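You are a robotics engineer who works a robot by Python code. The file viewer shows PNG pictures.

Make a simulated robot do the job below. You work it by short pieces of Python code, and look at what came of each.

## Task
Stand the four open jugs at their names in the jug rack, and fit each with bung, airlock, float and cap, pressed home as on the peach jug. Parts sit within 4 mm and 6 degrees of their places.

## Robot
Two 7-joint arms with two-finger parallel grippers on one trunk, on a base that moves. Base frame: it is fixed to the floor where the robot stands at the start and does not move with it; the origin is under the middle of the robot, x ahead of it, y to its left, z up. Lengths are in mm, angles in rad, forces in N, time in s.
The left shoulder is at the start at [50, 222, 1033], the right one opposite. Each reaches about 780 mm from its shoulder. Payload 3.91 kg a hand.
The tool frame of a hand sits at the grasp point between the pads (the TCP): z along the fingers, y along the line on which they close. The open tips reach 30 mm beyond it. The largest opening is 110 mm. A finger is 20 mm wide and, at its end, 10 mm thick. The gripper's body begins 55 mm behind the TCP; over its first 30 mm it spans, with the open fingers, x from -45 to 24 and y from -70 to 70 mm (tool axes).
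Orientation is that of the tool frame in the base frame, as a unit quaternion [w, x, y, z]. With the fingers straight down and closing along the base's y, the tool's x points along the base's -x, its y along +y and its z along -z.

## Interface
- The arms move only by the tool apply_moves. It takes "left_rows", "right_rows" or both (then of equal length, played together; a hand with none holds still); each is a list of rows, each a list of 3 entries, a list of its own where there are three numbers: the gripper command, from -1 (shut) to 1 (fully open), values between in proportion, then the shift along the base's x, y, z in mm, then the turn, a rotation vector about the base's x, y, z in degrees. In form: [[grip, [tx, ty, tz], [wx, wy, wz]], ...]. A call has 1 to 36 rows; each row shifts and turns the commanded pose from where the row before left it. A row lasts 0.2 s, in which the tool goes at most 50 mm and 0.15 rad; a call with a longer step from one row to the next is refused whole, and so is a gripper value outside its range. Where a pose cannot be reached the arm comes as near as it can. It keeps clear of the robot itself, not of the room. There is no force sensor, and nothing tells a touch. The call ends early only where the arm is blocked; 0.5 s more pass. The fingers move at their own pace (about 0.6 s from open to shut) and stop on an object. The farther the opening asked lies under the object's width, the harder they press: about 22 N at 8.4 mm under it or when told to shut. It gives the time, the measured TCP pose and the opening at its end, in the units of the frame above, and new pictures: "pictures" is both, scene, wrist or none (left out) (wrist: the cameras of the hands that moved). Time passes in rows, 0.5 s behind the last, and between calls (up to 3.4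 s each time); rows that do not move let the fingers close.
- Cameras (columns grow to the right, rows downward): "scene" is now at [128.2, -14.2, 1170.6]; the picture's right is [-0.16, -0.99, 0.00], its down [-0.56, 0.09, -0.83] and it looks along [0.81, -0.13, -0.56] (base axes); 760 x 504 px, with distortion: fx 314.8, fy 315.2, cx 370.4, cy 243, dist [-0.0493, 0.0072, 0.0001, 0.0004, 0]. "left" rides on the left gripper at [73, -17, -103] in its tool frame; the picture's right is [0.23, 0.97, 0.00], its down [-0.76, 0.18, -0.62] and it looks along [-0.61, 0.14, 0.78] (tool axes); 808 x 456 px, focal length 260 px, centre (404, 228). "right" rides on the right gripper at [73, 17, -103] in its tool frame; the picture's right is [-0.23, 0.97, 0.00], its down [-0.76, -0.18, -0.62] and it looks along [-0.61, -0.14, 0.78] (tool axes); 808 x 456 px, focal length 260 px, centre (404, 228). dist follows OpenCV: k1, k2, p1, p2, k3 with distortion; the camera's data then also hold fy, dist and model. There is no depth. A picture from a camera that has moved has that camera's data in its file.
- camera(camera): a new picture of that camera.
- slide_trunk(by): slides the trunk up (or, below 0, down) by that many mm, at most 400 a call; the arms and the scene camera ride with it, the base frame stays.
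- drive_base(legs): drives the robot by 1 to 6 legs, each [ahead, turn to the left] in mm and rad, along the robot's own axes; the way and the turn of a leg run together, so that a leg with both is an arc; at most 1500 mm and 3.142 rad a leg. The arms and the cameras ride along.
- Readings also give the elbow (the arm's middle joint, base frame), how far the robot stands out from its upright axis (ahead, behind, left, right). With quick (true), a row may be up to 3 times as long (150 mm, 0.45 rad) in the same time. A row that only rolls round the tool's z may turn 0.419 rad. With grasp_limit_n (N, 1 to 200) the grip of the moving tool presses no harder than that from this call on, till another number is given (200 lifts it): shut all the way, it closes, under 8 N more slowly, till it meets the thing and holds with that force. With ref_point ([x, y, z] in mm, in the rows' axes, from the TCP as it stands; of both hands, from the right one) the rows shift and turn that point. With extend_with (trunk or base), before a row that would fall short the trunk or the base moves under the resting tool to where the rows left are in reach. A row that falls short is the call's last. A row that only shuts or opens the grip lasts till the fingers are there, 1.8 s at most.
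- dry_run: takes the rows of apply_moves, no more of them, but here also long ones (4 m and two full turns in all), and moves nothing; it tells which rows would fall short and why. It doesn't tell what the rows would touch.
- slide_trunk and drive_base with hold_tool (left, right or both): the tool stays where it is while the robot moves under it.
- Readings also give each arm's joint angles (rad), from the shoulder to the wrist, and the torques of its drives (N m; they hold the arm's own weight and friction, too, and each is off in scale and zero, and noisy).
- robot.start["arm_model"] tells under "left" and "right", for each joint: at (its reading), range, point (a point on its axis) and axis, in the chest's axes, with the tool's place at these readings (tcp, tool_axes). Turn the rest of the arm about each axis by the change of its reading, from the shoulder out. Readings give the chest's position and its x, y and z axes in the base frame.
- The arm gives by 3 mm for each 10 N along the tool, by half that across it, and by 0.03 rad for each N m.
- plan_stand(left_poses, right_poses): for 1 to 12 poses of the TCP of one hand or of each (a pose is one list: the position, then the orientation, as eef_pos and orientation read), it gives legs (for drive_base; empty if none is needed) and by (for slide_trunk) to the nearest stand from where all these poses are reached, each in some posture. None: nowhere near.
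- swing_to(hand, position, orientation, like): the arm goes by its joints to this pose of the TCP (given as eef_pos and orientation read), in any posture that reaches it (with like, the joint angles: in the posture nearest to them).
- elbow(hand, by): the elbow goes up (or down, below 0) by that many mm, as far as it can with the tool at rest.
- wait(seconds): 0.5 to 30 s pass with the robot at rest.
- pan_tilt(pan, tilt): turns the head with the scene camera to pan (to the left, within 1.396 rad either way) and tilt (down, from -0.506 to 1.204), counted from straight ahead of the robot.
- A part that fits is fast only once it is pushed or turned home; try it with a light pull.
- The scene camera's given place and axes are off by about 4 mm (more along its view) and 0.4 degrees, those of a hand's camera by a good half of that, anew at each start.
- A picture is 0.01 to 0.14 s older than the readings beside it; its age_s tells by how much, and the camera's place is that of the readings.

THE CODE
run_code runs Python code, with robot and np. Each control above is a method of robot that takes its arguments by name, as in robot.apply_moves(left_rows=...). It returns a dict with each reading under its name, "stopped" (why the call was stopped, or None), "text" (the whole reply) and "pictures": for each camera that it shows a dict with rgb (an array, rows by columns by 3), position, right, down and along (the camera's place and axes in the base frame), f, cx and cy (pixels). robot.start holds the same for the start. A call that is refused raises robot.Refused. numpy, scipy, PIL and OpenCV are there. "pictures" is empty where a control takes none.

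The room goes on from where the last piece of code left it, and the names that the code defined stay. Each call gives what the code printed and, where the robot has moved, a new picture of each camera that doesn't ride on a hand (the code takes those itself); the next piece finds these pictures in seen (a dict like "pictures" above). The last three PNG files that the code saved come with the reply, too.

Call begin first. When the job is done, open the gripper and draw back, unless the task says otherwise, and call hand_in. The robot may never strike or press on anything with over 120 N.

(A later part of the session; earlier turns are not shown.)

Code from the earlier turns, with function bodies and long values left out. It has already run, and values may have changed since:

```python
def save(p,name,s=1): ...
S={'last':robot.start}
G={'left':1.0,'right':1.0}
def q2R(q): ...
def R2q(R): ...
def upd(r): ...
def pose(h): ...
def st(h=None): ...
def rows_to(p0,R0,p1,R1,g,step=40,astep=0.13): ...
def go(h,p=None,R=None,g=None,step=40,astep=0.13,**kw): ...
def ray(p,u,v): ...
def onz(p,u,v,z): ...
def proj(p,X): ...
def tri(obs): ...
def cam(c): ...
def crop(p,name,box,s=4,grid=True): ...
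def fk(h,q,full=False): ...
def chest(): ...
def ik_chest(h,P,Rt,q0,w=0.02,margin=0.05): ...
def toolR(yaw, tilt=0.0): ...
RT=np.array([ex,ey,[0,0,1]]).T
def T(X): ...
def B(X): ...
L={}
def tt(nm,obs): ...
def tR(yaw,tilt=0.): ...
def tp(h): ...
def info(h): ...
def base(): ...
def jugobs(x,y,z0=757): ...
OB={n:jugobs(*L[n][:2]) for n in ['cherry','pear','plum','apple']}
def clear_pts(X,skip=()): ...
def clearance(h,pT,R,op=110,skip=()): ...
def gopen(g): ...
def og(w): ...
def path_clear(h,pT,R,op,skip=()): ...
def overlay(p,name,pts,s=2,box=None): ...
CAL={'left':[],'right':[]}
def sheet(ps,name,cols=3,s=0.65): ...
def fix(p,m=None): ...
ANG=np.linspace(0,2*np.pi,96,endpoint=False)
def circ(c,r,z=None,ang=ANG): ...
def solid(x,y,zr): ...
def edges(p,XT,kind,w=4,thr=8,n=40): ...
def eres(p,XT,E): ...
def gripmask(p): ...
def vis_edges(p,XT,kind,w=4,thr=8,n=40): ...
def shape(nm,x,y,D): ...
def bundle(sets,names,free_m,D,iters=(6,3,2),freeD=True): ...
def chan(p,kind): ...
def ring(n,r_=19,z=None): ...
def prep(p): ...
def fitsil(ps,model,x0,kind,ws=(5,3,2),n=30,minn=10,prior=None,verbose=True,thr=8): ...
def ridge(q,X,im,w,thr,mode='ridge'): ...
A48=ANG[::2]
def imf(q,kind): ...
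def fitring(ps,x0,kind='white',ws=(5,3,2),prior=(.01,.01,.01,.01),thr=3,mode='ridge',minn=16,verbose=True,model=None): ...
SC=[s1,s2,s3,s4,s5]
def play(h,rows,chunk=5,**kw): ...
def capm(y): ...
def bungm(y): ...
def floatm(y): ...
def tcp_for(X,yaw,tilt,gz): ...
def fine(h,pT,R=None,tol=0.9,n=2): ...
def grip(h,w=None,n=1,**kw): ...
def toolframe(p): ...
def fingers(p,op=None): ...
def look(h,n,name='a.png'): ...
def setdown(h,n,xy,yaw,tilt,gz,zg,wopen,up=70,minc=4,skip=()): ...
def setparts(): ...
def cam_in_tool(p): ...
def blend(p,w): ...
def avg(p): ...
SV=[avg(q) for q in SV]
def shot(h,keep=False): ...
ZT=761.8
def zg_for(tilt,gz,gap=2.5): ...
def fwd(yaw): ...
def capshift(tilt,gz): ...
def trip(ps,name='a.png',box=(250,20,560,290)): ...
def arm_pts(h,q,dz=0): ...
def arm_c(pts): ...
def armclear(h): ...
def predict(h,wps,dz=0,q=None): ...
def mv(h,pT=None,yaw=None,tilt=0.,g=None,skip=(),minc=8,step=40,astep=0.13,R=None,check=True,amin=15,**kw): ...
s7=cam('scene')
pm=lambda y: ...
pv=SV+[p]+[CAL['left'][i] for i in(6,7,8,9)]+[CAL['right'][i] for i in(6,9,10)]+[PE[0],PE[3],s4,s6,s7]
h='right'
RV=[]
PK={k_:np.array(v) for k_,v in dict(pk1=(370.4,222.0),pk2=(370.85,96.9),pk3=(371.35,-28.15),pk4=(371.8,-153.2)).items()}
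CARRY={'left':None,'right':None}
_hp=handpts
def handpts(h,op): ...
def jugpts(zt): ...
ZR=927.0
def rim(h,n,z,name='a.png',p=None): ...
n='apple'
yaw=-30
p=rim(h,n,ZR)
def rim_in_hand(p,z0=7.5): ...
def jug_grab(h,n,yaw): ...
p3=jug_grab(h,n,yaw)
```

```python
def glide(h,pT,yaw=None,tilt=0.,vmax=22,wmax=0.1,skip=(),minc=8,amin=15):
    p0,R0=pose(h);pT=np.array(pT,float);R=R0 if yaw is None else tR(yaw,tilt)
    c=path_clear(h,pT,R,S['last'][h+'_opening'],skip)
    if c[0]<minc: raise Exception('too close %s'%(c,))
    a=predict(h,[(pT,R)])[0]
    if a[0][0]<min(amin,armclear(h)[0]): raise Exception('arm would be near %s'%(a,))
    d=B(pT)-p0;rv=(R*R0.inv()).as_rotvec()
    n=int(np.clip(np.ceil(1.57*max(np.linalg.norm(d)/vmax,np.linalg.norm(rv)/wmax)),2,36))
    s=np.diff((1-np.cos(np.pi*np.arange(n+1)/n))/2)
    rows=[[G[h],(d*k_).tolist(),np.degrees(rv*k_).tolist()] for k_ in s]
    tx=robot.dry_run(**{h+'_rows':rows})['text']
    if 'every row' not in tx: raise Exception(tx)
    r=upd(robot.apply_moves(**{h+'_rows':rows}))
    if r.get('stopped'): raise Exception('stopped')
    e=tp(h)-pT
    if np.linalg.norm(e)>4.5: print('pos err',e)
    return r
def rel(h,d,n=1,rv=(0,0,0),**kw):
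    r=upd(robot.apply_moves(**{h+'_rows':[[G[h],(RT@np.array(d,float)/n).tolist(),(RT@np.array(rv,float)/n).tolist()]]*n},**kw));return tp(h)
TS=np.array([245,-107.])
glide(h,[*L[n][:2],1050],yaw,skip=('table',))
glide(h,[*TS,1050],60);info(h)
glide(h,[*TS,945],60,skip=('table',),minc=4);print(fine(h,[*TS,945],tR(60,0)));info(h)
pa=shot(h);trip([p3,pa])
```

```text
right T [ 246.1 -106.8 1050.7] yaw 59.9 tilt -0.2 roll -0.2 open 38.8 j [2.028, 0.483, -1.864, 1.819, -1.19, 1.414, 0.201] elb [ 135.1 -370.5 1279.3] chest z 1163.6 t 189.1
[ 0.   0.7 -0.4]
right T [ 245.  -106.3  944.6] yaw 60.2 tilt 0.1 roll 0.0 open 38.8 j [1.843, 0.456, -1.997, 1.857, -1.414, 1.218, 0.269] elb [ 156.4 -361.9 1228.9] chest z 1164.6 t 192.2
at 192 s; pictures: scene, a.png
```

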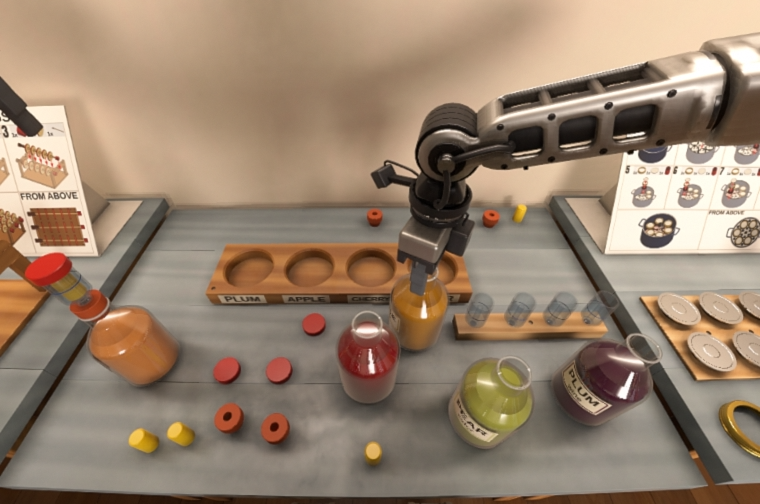

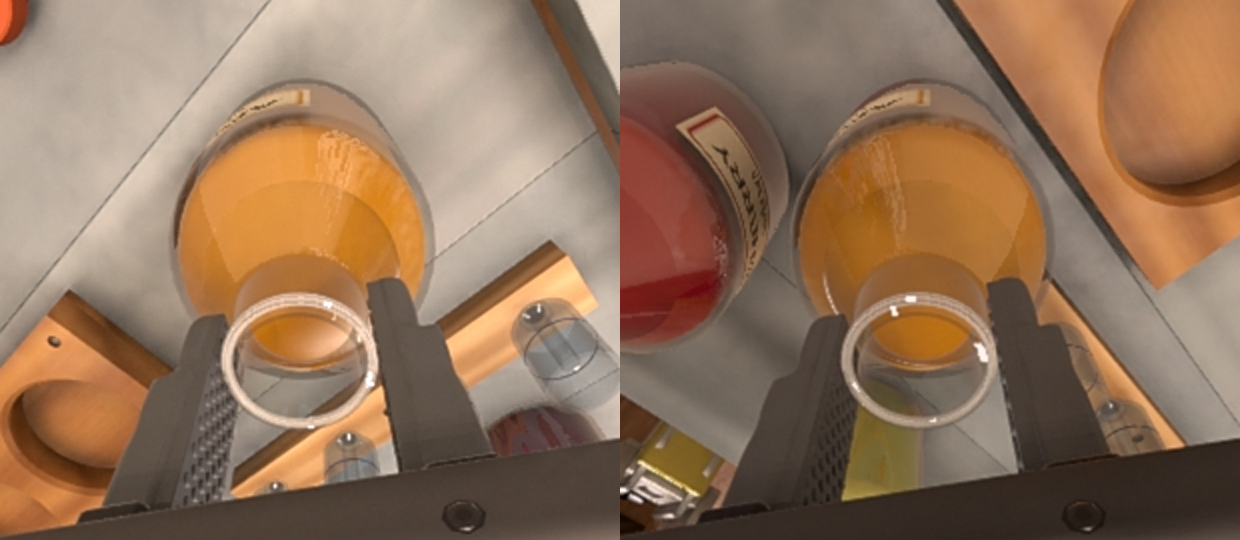

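```python
def force(h):
    # least-squares force at the TCP from the joint torques (table frame), not zeroed
    q=np.array(S['last'][h+'_joint angles']);tau=np.array(S['last'][h+'_joint torques']);P,_=fk(h,q);J=np.zeros((3,7))
    for i in range(7):
        d=np.zeros(7);d[i]=1e-4;J[:,i]=(fk(h,q+d)[0]-P)/1e-4/1000
    c,A=chest();return RT.T@A@np.linalg.lstsq(J.T,tau,rcond=None)[0]
z0=tp(h)[2];c_=0;f0=force(h)
for dz in(-6,-2,-1.5,-1.5,-1.5):
    c_+=dz;x=rel(h,[0,0,dz],2);print(round(z0+c_,1),x,force(h)-f0,S['last'][h+'_joint torques'])
pb=shot(h);trip([pa,pb])
```

```text
938.6 [ 244.  -106.8  938.1] [ 0.7 -0.1  0.5] [14.32, -0.12, 8.42, -2.0, -0.1, -0.15, 0.02]
936.6 [ 245.9 -106.3  936.1] [ 0.7 -0.8  0. ] [14.16, 0.12, 8.08, -1.96, -0.03, -0.17, 0.04]
935.1 [ 246.2 -106.4  935.8] [ 1.2 -0.6 -4.1] [12.6, 0.35, 7.26, -1.84, -0.21, -0.34, 0.03]
933.6 [ 246.2 -106.6  935.8] [ 0.8 -1.4 -3.4] [12.66, 0.78, 7.38, -1.75, -0.12, -0.34, -0.04]
932.1 [ 246.8 -107.3  935.8] [ 1.4 -0.1 -9.5] [10.72, 0.08, 5.99, -1.49, -0.39, -0.49, 0.05]
at 195 s; pictures: scene, a.png
```

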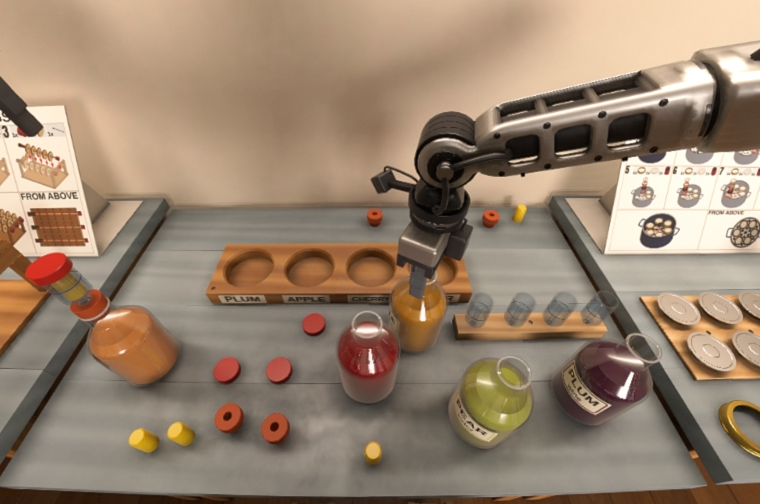

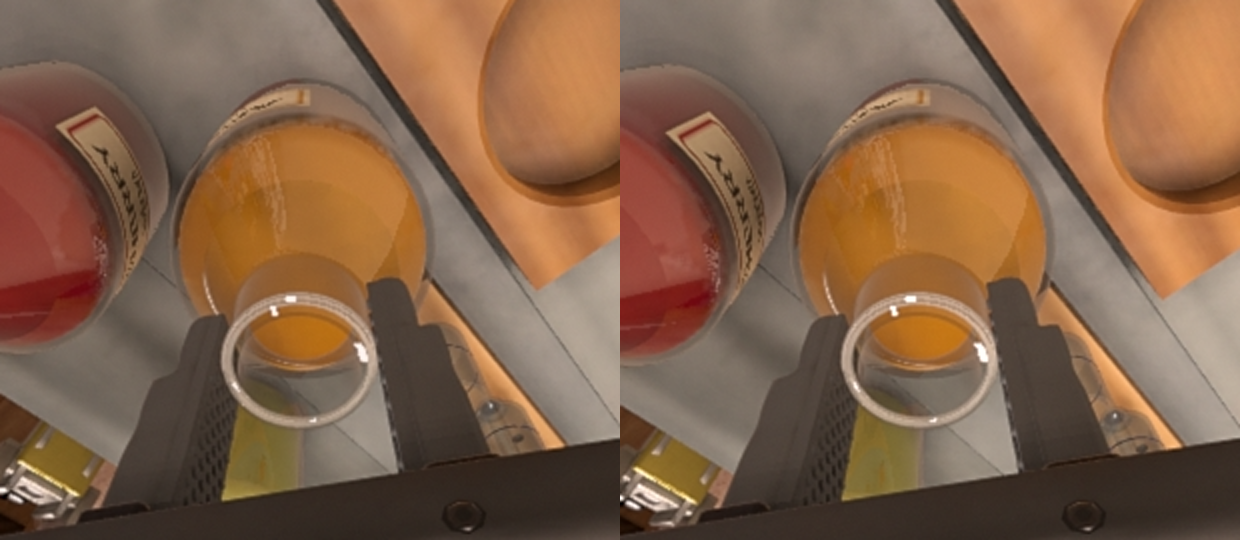

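```python
def jug_release(h,n,z0=ZT):
    grip(h,50);grip(h,66);CARRY[h]=None;x=tp(h);L[n][:2]=x[:2];OB[n]=jugobs(x[0],x[1],z0-4.5)
    mv(h,x+[0,0,45],step=20,skip=(n,))
jug_release(h,n);p=rim(h,n,ZR,None)
mv(h,[245,-130,1040],50,0);mv(h,[190,-370,1050],10,0);info(h)
h='left';yaw=-70
mv(h,[300,200,1120],-20,0);mv(h,[*L[n][:2],1030],yaw,0,g=og(66));mv(h,[*L[n][:2],975],yaw,0);info(h);xr_=L[n][:2].copy();p=rim(h,n,ZR)
for o in predict(h,[([*TS,935],tR(yaw)),([*TS,1000],tR(yaw)),([*PK['pk2'],1000],tR(20)),([*PK['pk2'],945],tR(20))]): print(o)
```

```text
apple rim [ 245.4 -106.4  927.    18.2] shift [-0.7 -0.8]
right T [ 190.4 -367.3 1051.8] yaw 9.5 tilt 0.1 roll -0.2 open 66.0 j [2.26, 1.36, -2.049, 2.082, -1.353, 1.676, 0.534] elb [ -44.  -537.2 1207.8] chest z 1163.0 t 201.4
left T [ 246.  -105.8  975.7] yaw -70.1 tilt 0.1 roll -0.2 open 66.0 j [1.901, -0.058, -1.953, 1.445, -1.176, 1.237, 0.148] elb [ 173.8  159.5 1249.1] chest z 1163.3 t 207.1
apple rim [ 245.8 -105.3  927.    18.6] shift [0.5 1.1]
((149, 'apple'), np.float64(0.0), [1.83, -0.08, -2.01, 1.44, -1.23, 1.17, 0.17], [178.0, 153.0, 1231.0])
((170, 'apple'), np.float64(0.0), [1.94, -0.05, -1.92, 1.44, -1.14, 1.28, 0.14], [169.0, 162.0, 1264.0])
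((190, 'wall'), np.float64(0.0), [2.0, 0.32, -2.22, 1.3, -1.02, 1.25, 1.1], [157.0, 273.0, 1272.0])
((175, 'peach'), np.float64(0.0), [1.9, 0.3, -2.25, 1.3, -1.06, 1.14, 1.12], [167.0, 269.0, 1246.0])
at 207 s; pictures: scene, a.png
```

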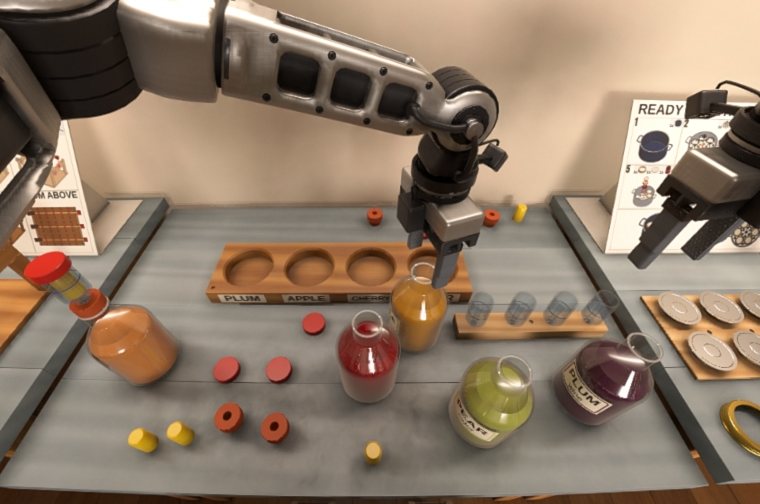

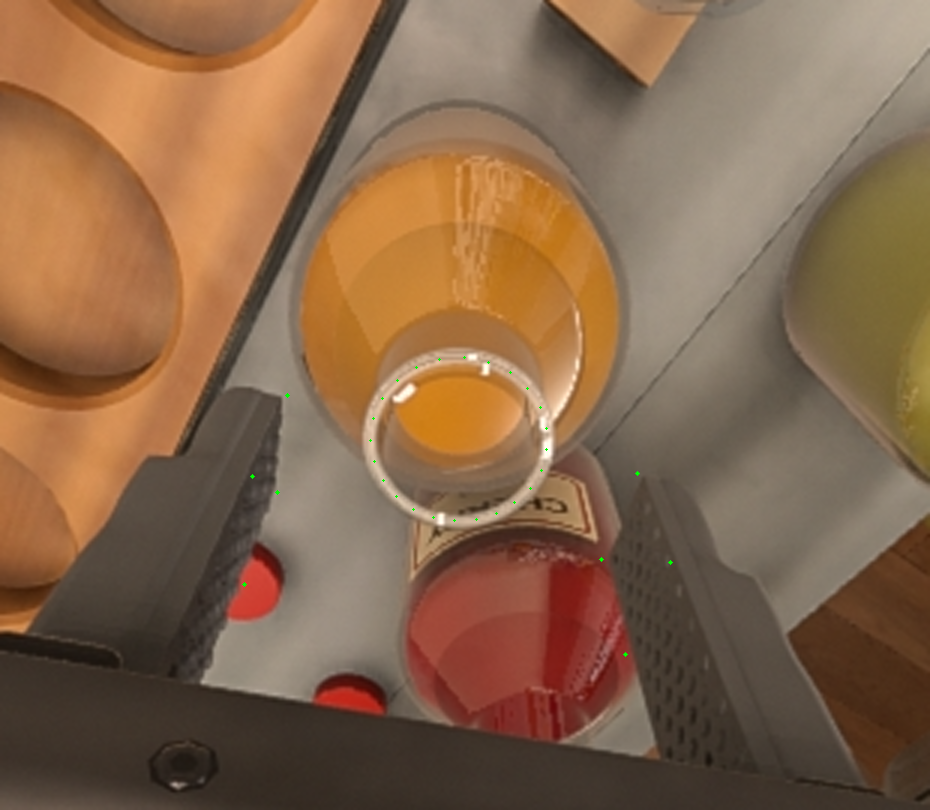

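```python
L[n][:2]=(L[n][:2]+xr_)/2
def rim_in_hand(p,z0=8.):
    P,M=toolframe(p)
    mod=lambda y:P+circ((y[0],y[1]),y[2],z0,A48)@M.T
    return fitring([p],[0,0,18.4],ws=(6,3,2),prior=(.01,.01,.5),verbose=False,minn=10,model=mod)
p3=jug_grab(h,n,yaw)
glide(h,[*L[n][:2],1005],yaw,skip=('table',),minc=4)
glide(h,[335,-50,1005],-35)
def jug_hover(h,k_,yaw):
    glide(h,[*PK[k_],1000],yaw);glide(h,[*PK[k_],977],yaw,skip=('rack',));print(fine(h,[*PK[k_],977],tR(yaw,0),tol=.7));info(h)
    p=shot(h);s=cam('scene');P,M=toolframe(p);o=rim_in_hand(p);print('rim in hand',o,'foot',P+M@np.array([o[0],o[1],173.2]),'pocket',PK[k_])
    rings=[circ(PK[k_],51.8,796.7)[::3],circ(PK[k_],46.5,808)[::3]]
    overlay(fix(p),'a.png',rings,3,(250,20,560,290))
    u,v=proj(fix(s),B([*PK[k_],850]))[0];overlay(fix(s),'b.png',rings,6,(u-70,v-70,u+70,v+70))
jug_hover(h,'pk2',20)
```

```text
err [0.9 0.9 0. ]
open 38.2
left T [ 246.4 -105.4  954.4] yaw -70.1 tilt -0.1 roll 0.1 open 38.2 j [1.861, -0.063, -1.974, 1.443, -1.206, 1.211, 0.152] elb [ 174.4  157.6 1238. ] chest z 1163.2 t 212.9
rose 19.399999999999977 rim in hand [array([ 0.4,  1.6, 19. ]), array([ 0.5,  0.5, 19.2]), array([ 0.6,  0.4, 19.2])]
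[-0.2  0.4  0. ]
left T [370.7  97.3 977. ] yaw 20.2 tilt -0.2 roll 0.2 open 38.2 j [1.96, 0.321, -2.22, 1.307, -1.044, 1.206, 1.115] elb [ 164.   275.2 1258. ] chest z 1162.5 t 221.5
rim in hand [-0.5  0.4 18.3] foot [370.1  95.5 803.5] pocket [370.9  96.9]
at 222 s; pictures: scene, a.png, b.png
```

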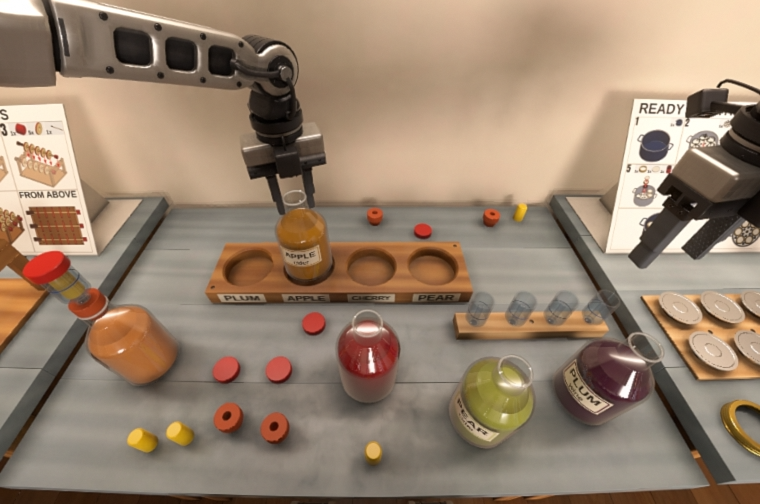

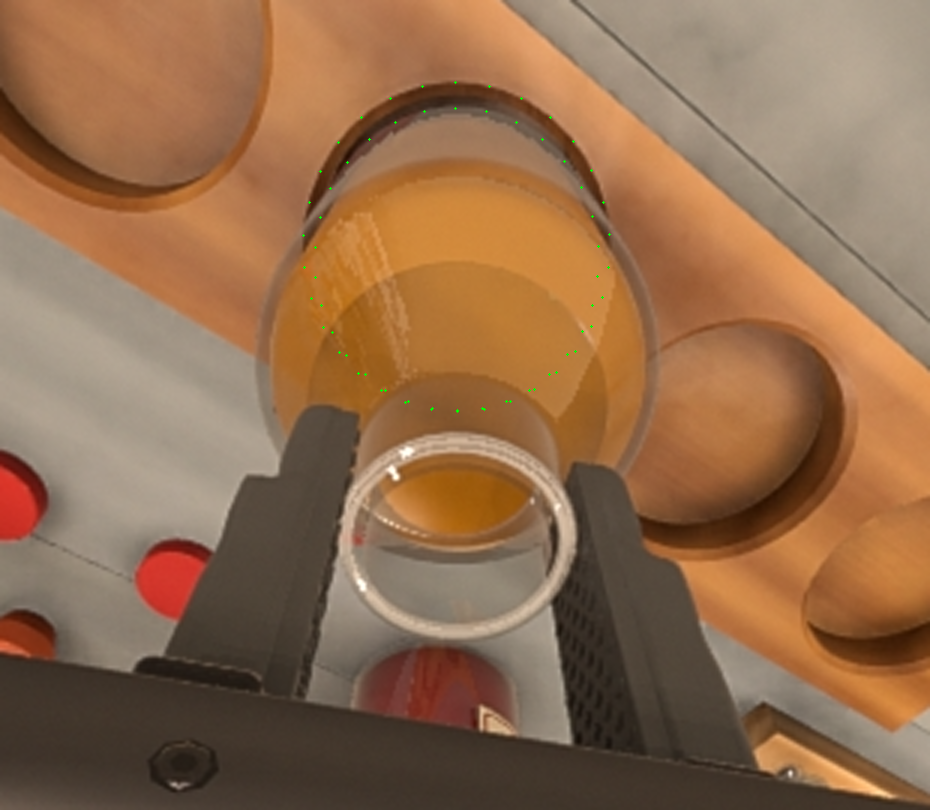

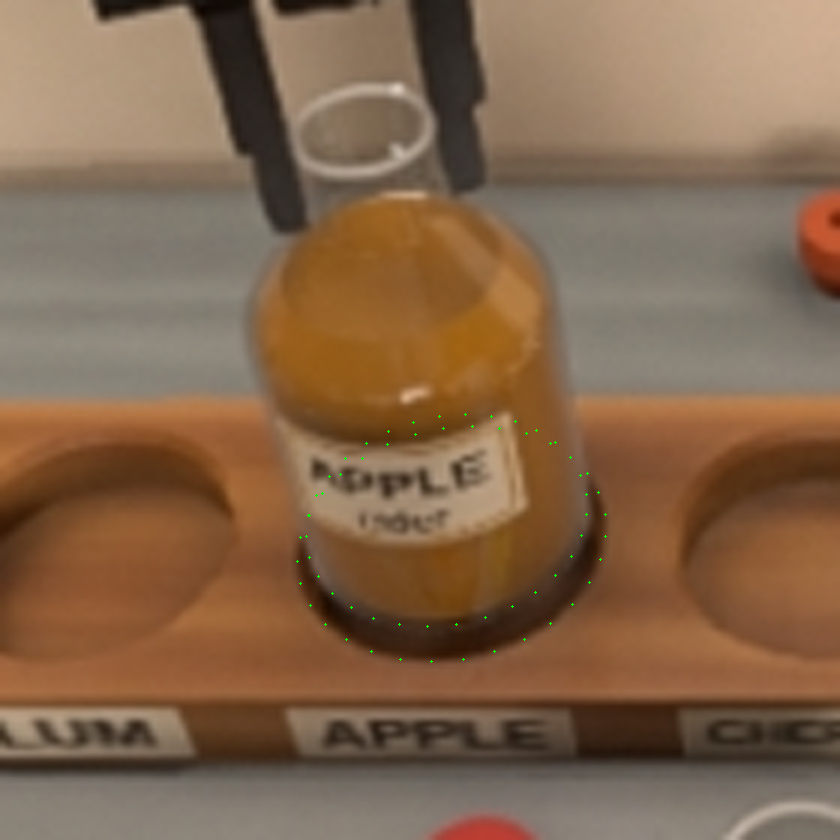

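```python
def lower(h,zexp,fstop=6,coarse=5,fine_=1.5,extra=6,verbose=True):
    z0=tp(h)[2];c_=0;f0=force(h);log=[]
    while True:
        rem=z0+c_-zexp;dz=-(min(coarse,rem-2) if rem>3.5 else fine_)
        c_+=dz;x=rel(h,[0,0,dz],2 if dz<-2 else 1);f=force(h)-f0;log.append((round(z0+c_,1),round(x[2],1),f.round(1).tolist()))
        if f[2]<-fstop or z0+c_<zexp-extra: break
    if verbose: print([(float(a),float(b),c) for a,b,c in log])
    return x[2],f
z,f=lower(h,945)
if abs(z-945)<3:
    jug_release(h,n,ZT+10);ZR2=937.;p=rim(h,n,ZR2);print('off pocket',L[n][:2]-PK['pk2'])
```

```text
[(972.0, 971.5, [0.1, 0.9, -0.3]), (967.0, 968.0, [-0.4, 1.6, -0.1]), (962.0, 963.4, [-1.9, 2.1, 1.7]), (957.0, 957.7, [0.3, 0.5, -0.4]), (952.0, 952.5, [-0.1, 0.5, 0.9]), (947.0, 947.0, [-0.3, 0.3, 0.3]), (945.5, 945.6, [0.6, 1.3, -0.7]), (944.0, 944.9, [0.8, 0.3, -1.8]), (942.5, 944.8, [0.9, 0.2, -5.5]), (941.0, 944.8, [1.8, -2.0, -9.4])]
apple rim [370.5  97.4 937.   18.3] shift [-0.2  0.5]
off pocket [-0.4  0.5]
at 231 s; pictures: scene, a.png
```

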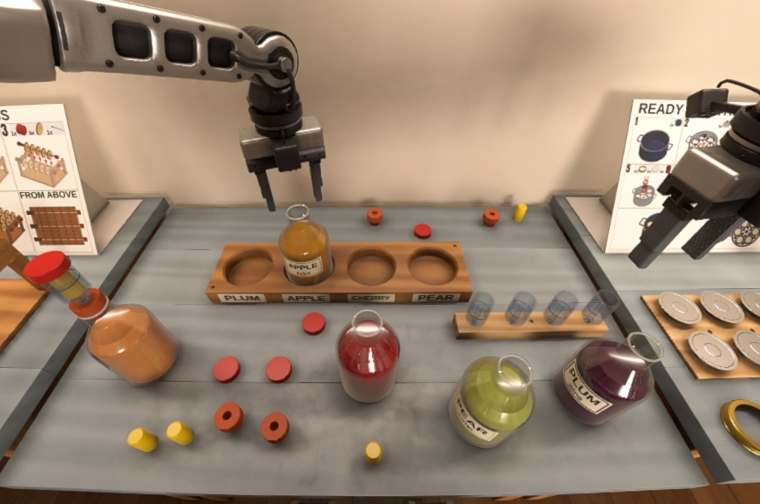

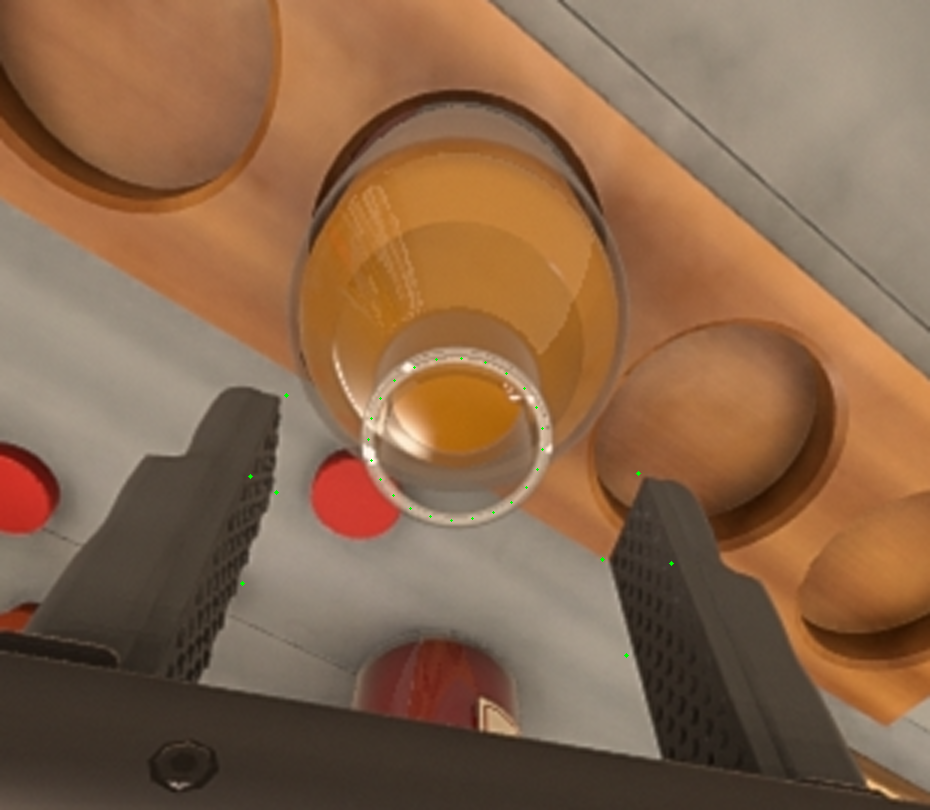

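```python
OB['locks']=[(250,y,20,865) for y in (-210,-280,-350,-420)]
mv('left',[360,130,1080],10,0);mv('left',[300,280,1130],0,5)
h='right';n='plum';yaw=0
mv(h,[*L[n][:2],1020],yaw,0,g=og(66));mv(h,[*L[n][:2],975],yaw,0);info(h);xr_=L[n][:2].copy();p=rim(h,n,ZR,'b.png')
L[n][:2]=(L[n][:2]+xr_)/2
p3=jug_grab(h,n,yaw)
```

```text
right T [ 126.  -368.1  976.1] yaw -0.1 tilt -0.8 roll -0.0 open 66.0 j [2.124, 1.602, -2.108, 2.337, -1.564, 1.6, 0.74] elb [ -96.7 -547.7 1159.2] chest z 1163.0 t 235.1
plum rim [ 125.  -366.   927.    18.2] shift [-1. -1.]
err [ 0.4  0.2 -0.6]
open 38.0
right T [ 125.7 -366.2  954.4] yaw 0.1 tilt 0.2 roll -0.1 open 38.0 j [2.046, 1.609, -2.119, 2.353, -1.637, 1.527, 0.75] elb [ -99.7 -547.  1158.4] chest z 1163.0 t 240.7
rose 20.0 rim in hand [array([-1.2, -0.5, 18.5]), array([-1.3,  1. , 18.8]), array([-1. , -0.5, 18.6])]
at 241 s; pictures: scene, b.png, a.png
```

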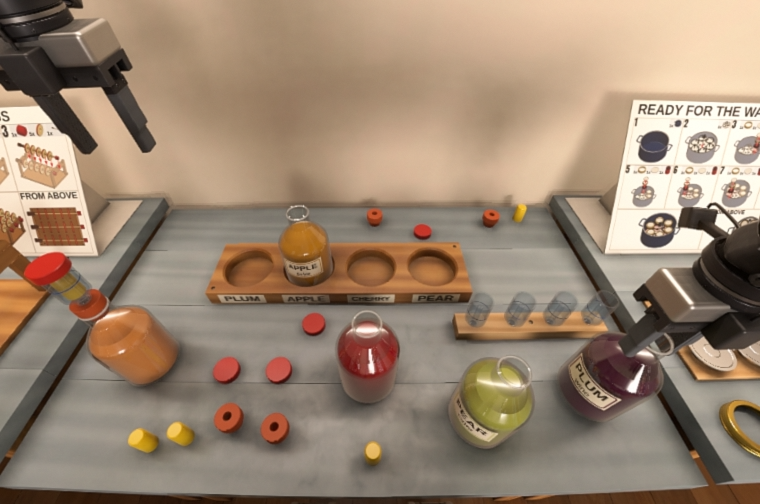

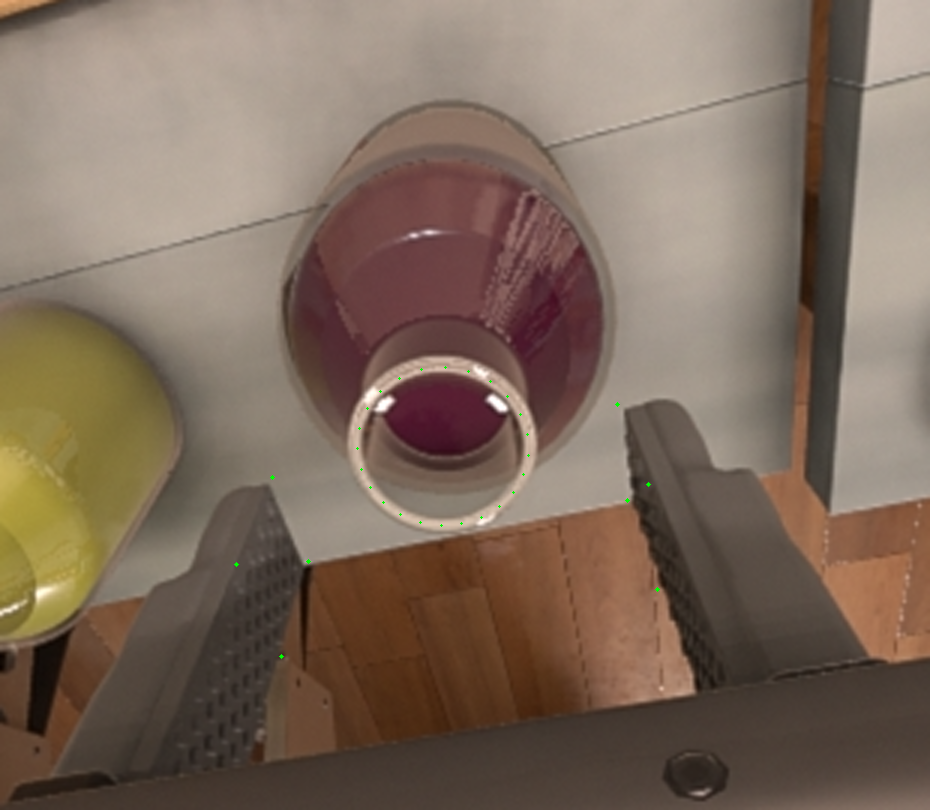

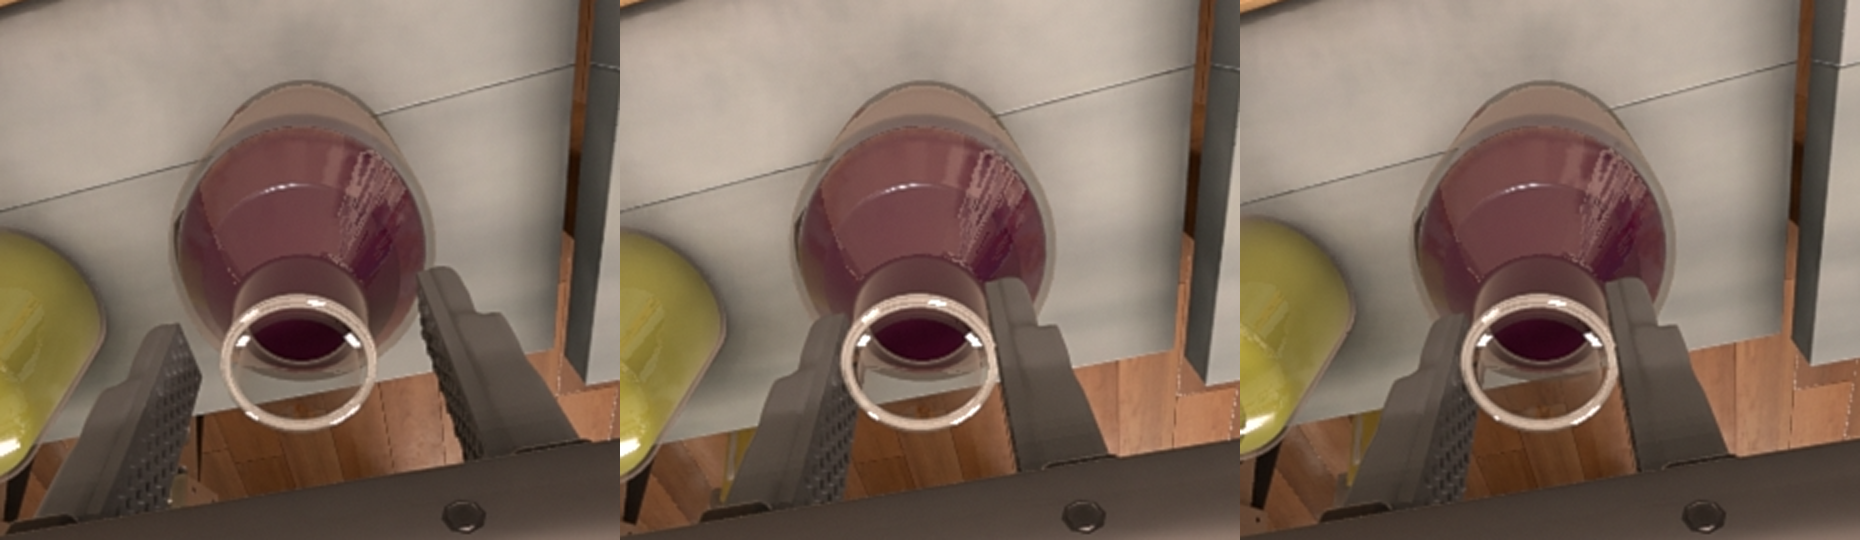

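```python
glide(h,[*L[n][:2],1066],yaw,skip=('table',))
glide(h,[245,-300,1066],20)
glide(h,[*TS,1066],55);info(h)
glide(h,[*TS,945],55,skip=('table',),minc=4);print(fine(h,[*TS,945],tR(55,0)))
z,f=lower(h,935.5)
assert abs(z-935.5)<3
jug_release(h,n);p=rim(h,n,ZR,None)
mv(h,[245,-130,1040],50,0);mv(h,[190,-370,1050],10,0)
h='left';yaw=-30
mv(h,[*L[n][:2],1040],yaw,0,g=og(66));mv(h,[*L[n][:2],975],yaw,0);info(h);xr_=L[n][:2].copy();p=rim(h,n,ZR)
```

```text
right T [ 245.  -107.3 1065.1] yaw 55.3 tilt -0.1 roll 0.1 open 38.0 j [1.99, 0.501, -1.768, 1.813, -1.216, 1.501, 0.298] elb [ 138.5 -373.6 1267.3] chest z 1164.5 t 248.3
[ 0.3  0.4 -1.1]
[(938.9, 939.4, [1.2, 1.1, -1.8]), (937.4, 937.8, [-0.2, -0.2, -0.2]), (935.9, 936.4, [1.3, 1.9, -1.7]), (934.4, 935.3, [0.8, 0.3, -1.1]), (932.9, 935.1, [1.3, 1.2, -4.0]), (931.4, 935.0, [2.5, 1.7, -7.7])]
plum rim [ 243.5 -107.5  927.    18.2] shift [-2.2  0.3]
left T [ 240.3 -108.6  974.9] yaw -30.2 tilt 0.3 roll -0.2 open 66.5 j [1.95, -0.079, -2.0, 1.463, -1.119, 1.192, 0.843] elb [ 167.5  152.3 1264.2] chest z 1161.5 t 264.7
plum rim [ 243.9 -106.8  927.    18.3] shift [0.4 0.7]
at 265 s; pictures: scene, a.png
```

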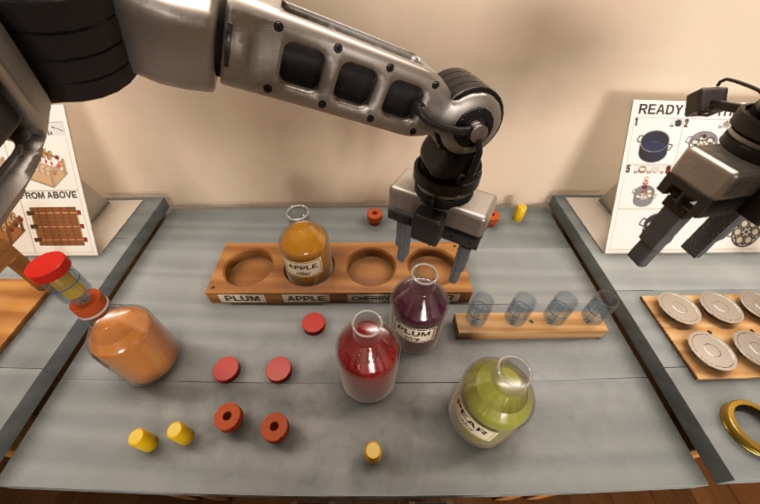

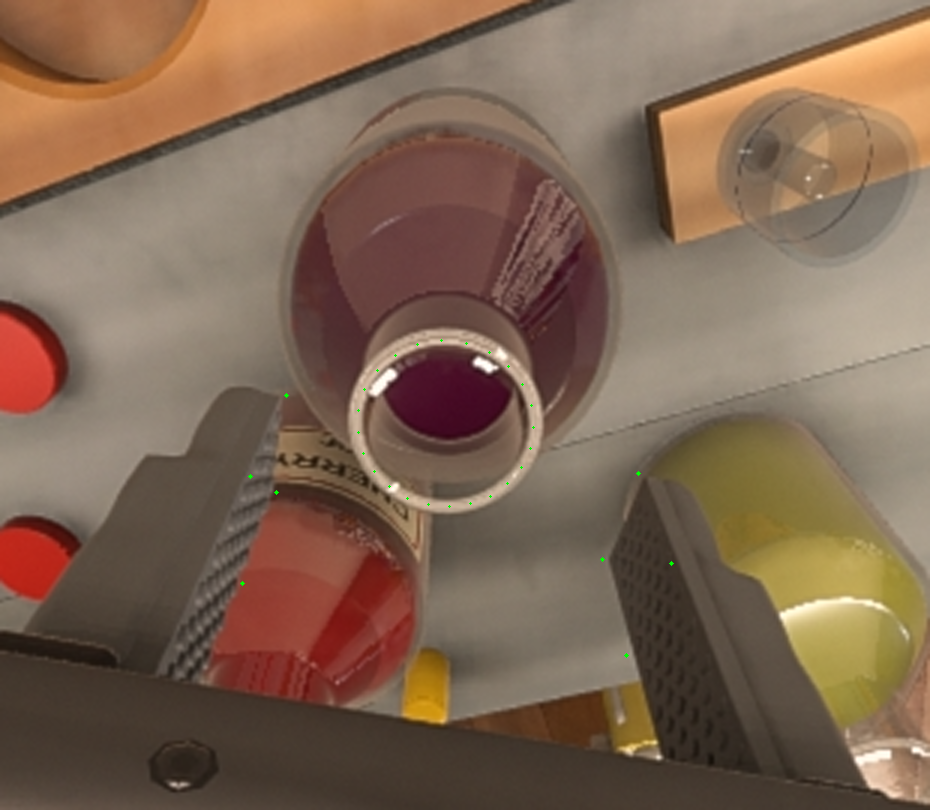

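```python
L[n][:2]=(L[n][:2]+xr_)/2
p3=jug_grab(h,n,yaw)
glide(h,[*L[n][:2],1005],yaw,skip=('table',),minc=4)
glide(h,[290,-60,1005],-25);glide(h,[250,90,1005],-20);glide(h,[275,205,1005],-15)
jug_hover(h,'pk1',-15)
```

```text
err [1.6 1.1 1.3]
open 37.7
left T [ 245.  -106.6  954.5] yaw -30.2 tilt -0.4 roll 0.0 open 37.7 j [1.915, -0.093, -2.039, 1.443, -1.126, 1.155, 0.831] elb [ 168.4  148.9 1254.7] chest z 1163.0 t 270.7
rose 18.100000000000023 rim in hand [array([-0.3, -0.2, 18.3]), array([-0.4,  0.2, 18.2]), array([-0.4,  0.2, 18.2])]
[ 0.5  0.2 -0.4]
left T [370.9 222.2 976.6] yaw -15.0 tilt 0.1 roll -0.3 open 37.7 j [1.929, 0.642, -2.154, 1.365, -1.21, 1.292, 0.326] elb [ 127.7  361.2 1239.6] chest z 1161.8 t 282.9
rim in hand [-0.4  0.2 18.3] foot [370.3 222.6 803.5] pocket [370.4 222. ]
at 283 s; pictures: scene, a.png, b.png
```

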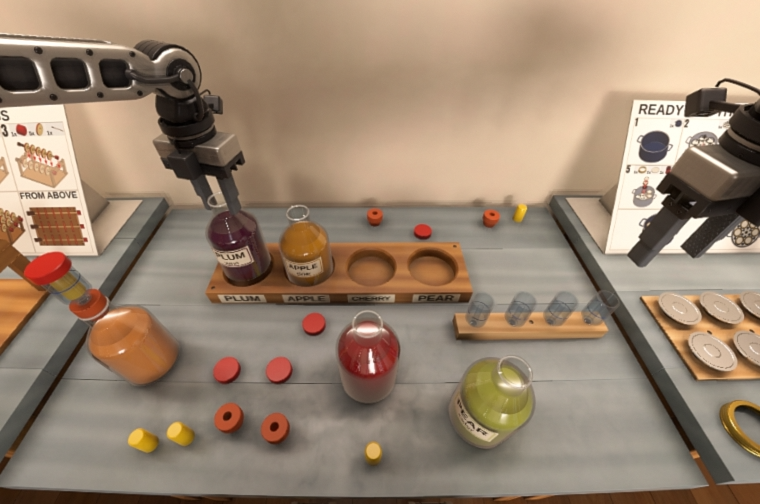

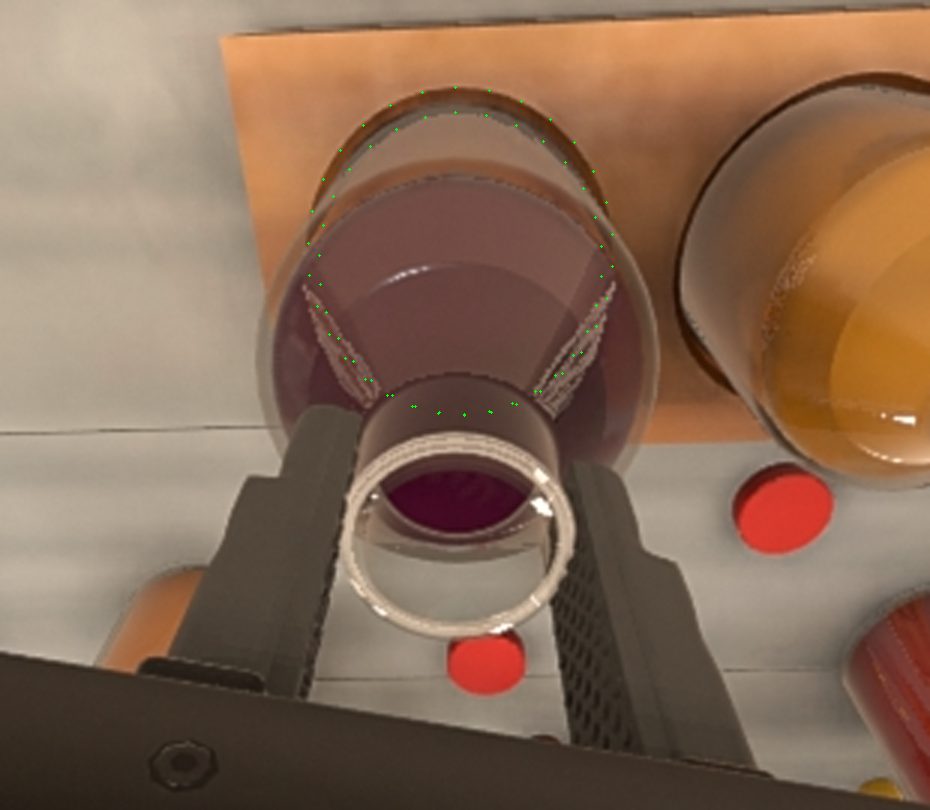

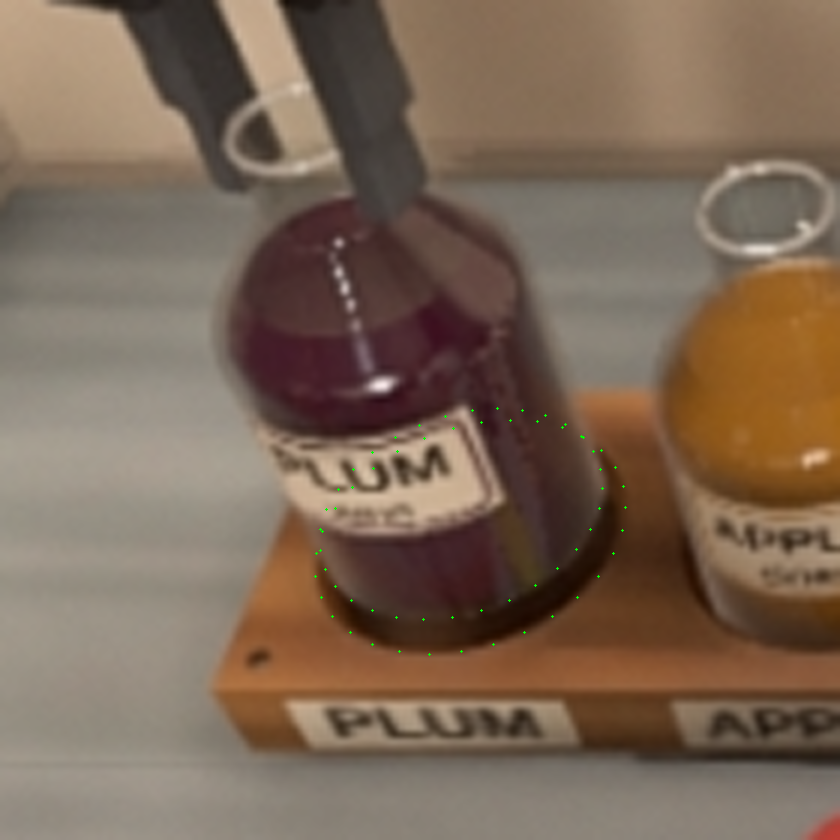

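```python
z,f=lower(h,945)
assert abs(z-945)<3
jug_release(h,n,ZT+10);p=rim(h,n,ZR2,'b.png');print('off pocket',L[n][:2]-PK['pk1'])
mv('left',[340,240,1090],0,0);mv('left',[300,260,1140],0,5)
h='right';mv(h,[330,-250,1060],5,20);upd(robot.elbow(hand=h,by=80))
upd(robot.slide_trunk(by=-60));info('left');info('right')
def pre_pick(h,n,yaw,tilt,gz,zg,op,sh=0,name='a.png'):
    tg=tcp_for(np.r_[L[n][:2],zg]+sh*fwd(yaw),yaw,tilt,gz);print(tg,clearance(h,tg,tR(yaw,tilt),op,skip=('table',n)),predict(h,[(tg+[0,0,80],tR(yaw,tilt)),(tg,tR(yaw,tilt))])[-1])
    mv(h,tg+[0,0,80],yaw,tilt,g=og(op)); mv(h,tg+[0,0,40],yaw,tilt,skip=(n,)); info(h)
    return look(h,n,name)
def pick(h,n,yaw,tilt,gz,zg,sh=0,up=70,name='a.png',lim=None):
    tg=tcp_for(np.r_[L[n][:2],zg]+sh*fwd(yaw),yaw,tilt,gz)
    mv(h,tg+[0,0,8],yaw,tilt,step=15,minc=3,skip=(n,)); mv(h,tg+[0,0,.5],yaw,tilt,minc=0,skip=(n,)); print('err',fine(h,tg,tR(yaw,tilt)))
    p1=shot(h);print('open',grip(h,**({} if lim is None else dict(grasp_limit_n=lim))));p2=shot(h);OB.pop(n)
    mv(h,tg+[0,0,up],yaw,tilt,step=20,minc=0); p3=shot(h); info(h)
    if name: trip([p1,p2,p3],name)
    return p1,p2,p3
n='capB';yaw,tilt,gz=5,30,24;zg=zg_for(tilt,gz,2);sh=capshift(tilt,gz)
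p=pre_pick(h,n,yaw,tilt,gz,zg,64,sh)
```

```text
[(971.6, 971.9, [-0.0, 0.7, 0.3]), (966.6, 966.2, [-0.6, 1.6, 0.7]), (961.6, 962.3, [0.4, 0.4, -0.2]), (956.6, 956.7, [-1.7, 0.7, 1.3]), (951.6, 951.8, [0.2, 1.3, -0.4]), (947.0, 946.9, [-0.3, 1.6, 0.3]), (945.5, 946.7, [0.7, 0.5, -1.0]), (944.0, 946.8, [-2.2, 1.9, -0.2]), (942.5, 946.7, [0.7, -0.6, -6.7])]
plum rim [369.4 222.3 937.   18.3] shift [-0.   1.5]
off pocket [-1.   0.3]
left T [ 303.6  258.6 1079.4] yaw -0.1 tilt 5.1 roll -0.1 open 65.6 j [2.368, 0.86, -2.142, 1.611, -1.136, 1.56, 0.614] elb [  41.8  410.3 1238.7] chest z 1102.2 t 297.7
right T [ 329.4 -252.4 1001.4] yaw 5.1 tilt 20.0 roll 0.1 open 66.0 j [2.426, 0.712, -2.449, 1.855, -1.279, 0.963, 0.796] elb [  55.9 -433.1 1271.4] chest z 1102.2 t 297.7
[ 494.  -154.   794.8] (np.float64(23.912159321677223), 'rack') ((112, 'locks'), np.float64(0.0), [1.66, 0.16, -2.42, 0.99, -1.43, 0.55, 0.86], [188.0, -284.0, 1113.0])
right T [ 494.1 -154.3  834.3] yaw 5.4 tilt 30.1 roll -0.1 open 63.4 j [1.651, 0.267, -2.166, 1.047, -1.618, 0.717, 0.846] elb [ 181.9 -312.1 1117.3] chest z 1104.8 t 300.8
capB seen [ 499.6 -151.9] shift [-1.7  1.5]
at 301 s; pictures: scene, b.png, a.png
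```

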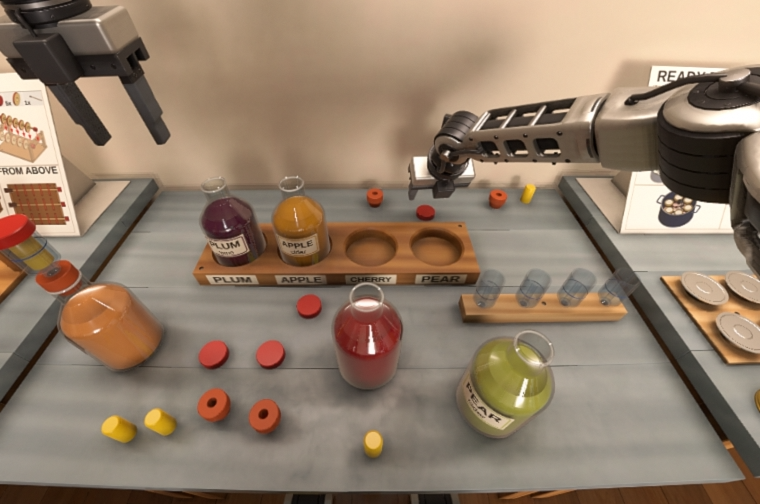

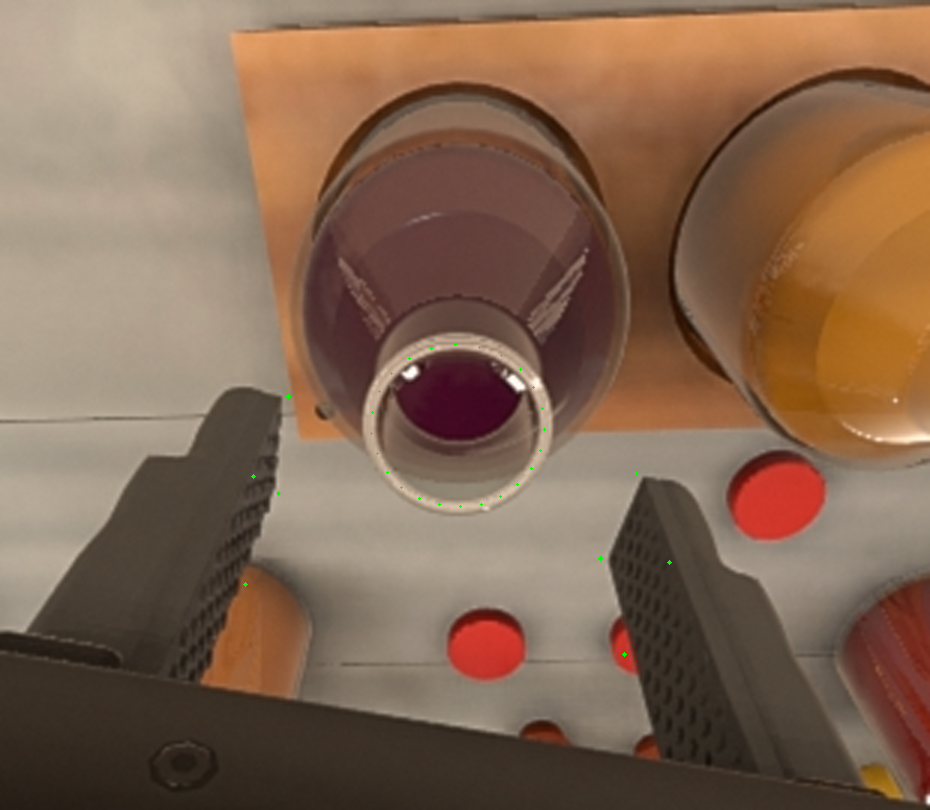

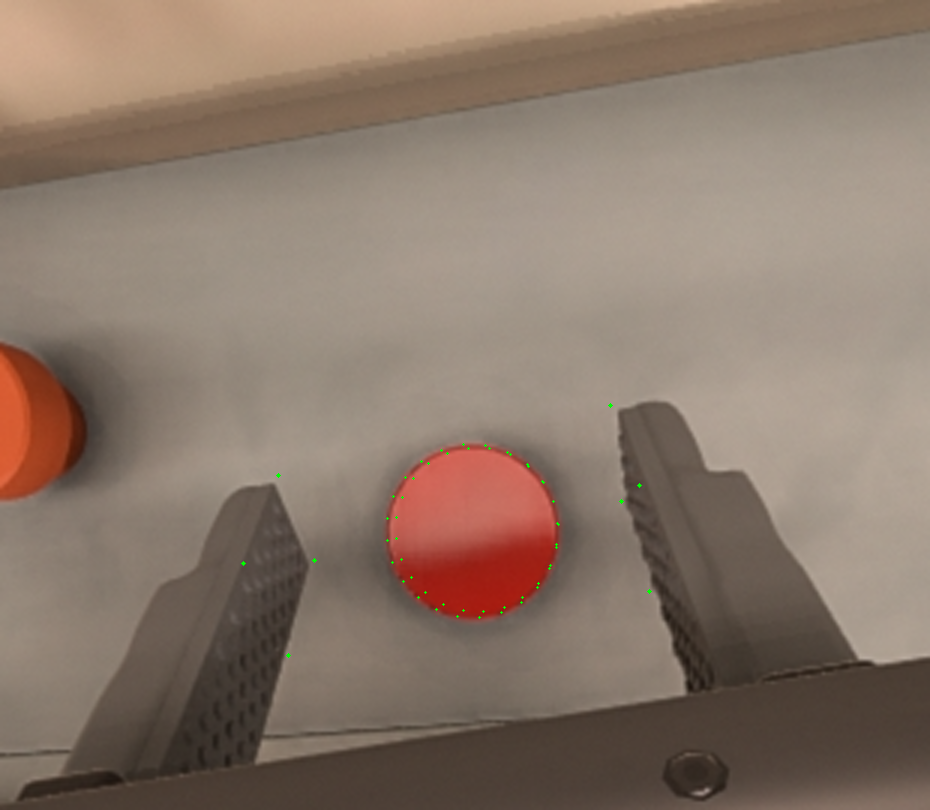

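```python
ps_=pick(h,n,yaw,tilt,gz,zg,sh,up=110,name='b.png')
assert 38<S['last']['right_opening']<44
mv(h,[420,-300,930],0,tilt)
setdown(h,n,[408,-305],0,tilt,gz,zg,58,minc=0)
L[n][:2]-=sh*fwd(0)[:2]
p=look(h,n);info(h);setparts()
```

```text
err [ 0.5 -0.  -0.3]
open 41.2
right T [ 491.3 -153.9  904.3] yaw 4.8 tilt 29.8 roll -0.1 open 41.2 j [1.775, 0.316, -2.1, 1.133, -1.571, 0.852, 0.817] elb [ 173.8 -324.9 1156.8] chest z 1104.8 t 306.7
err [-0.6 -2.1  1.4]
capB seen [ 403.  -305.6] shift [-0.3 -0.6]
right T [ 394.5 -303.5  864.4] yaw 0.0 tilt 30.1 roll -0.3 open 58.1 j [1.812, 0.881, -2.147, 1.686, -1.925, 0.822, 1.002] elb [  88.8 -470.1 1140.1] chest z 1101.5 t 313.3
at 313 s; pictures: scene, b.png, a.png
```

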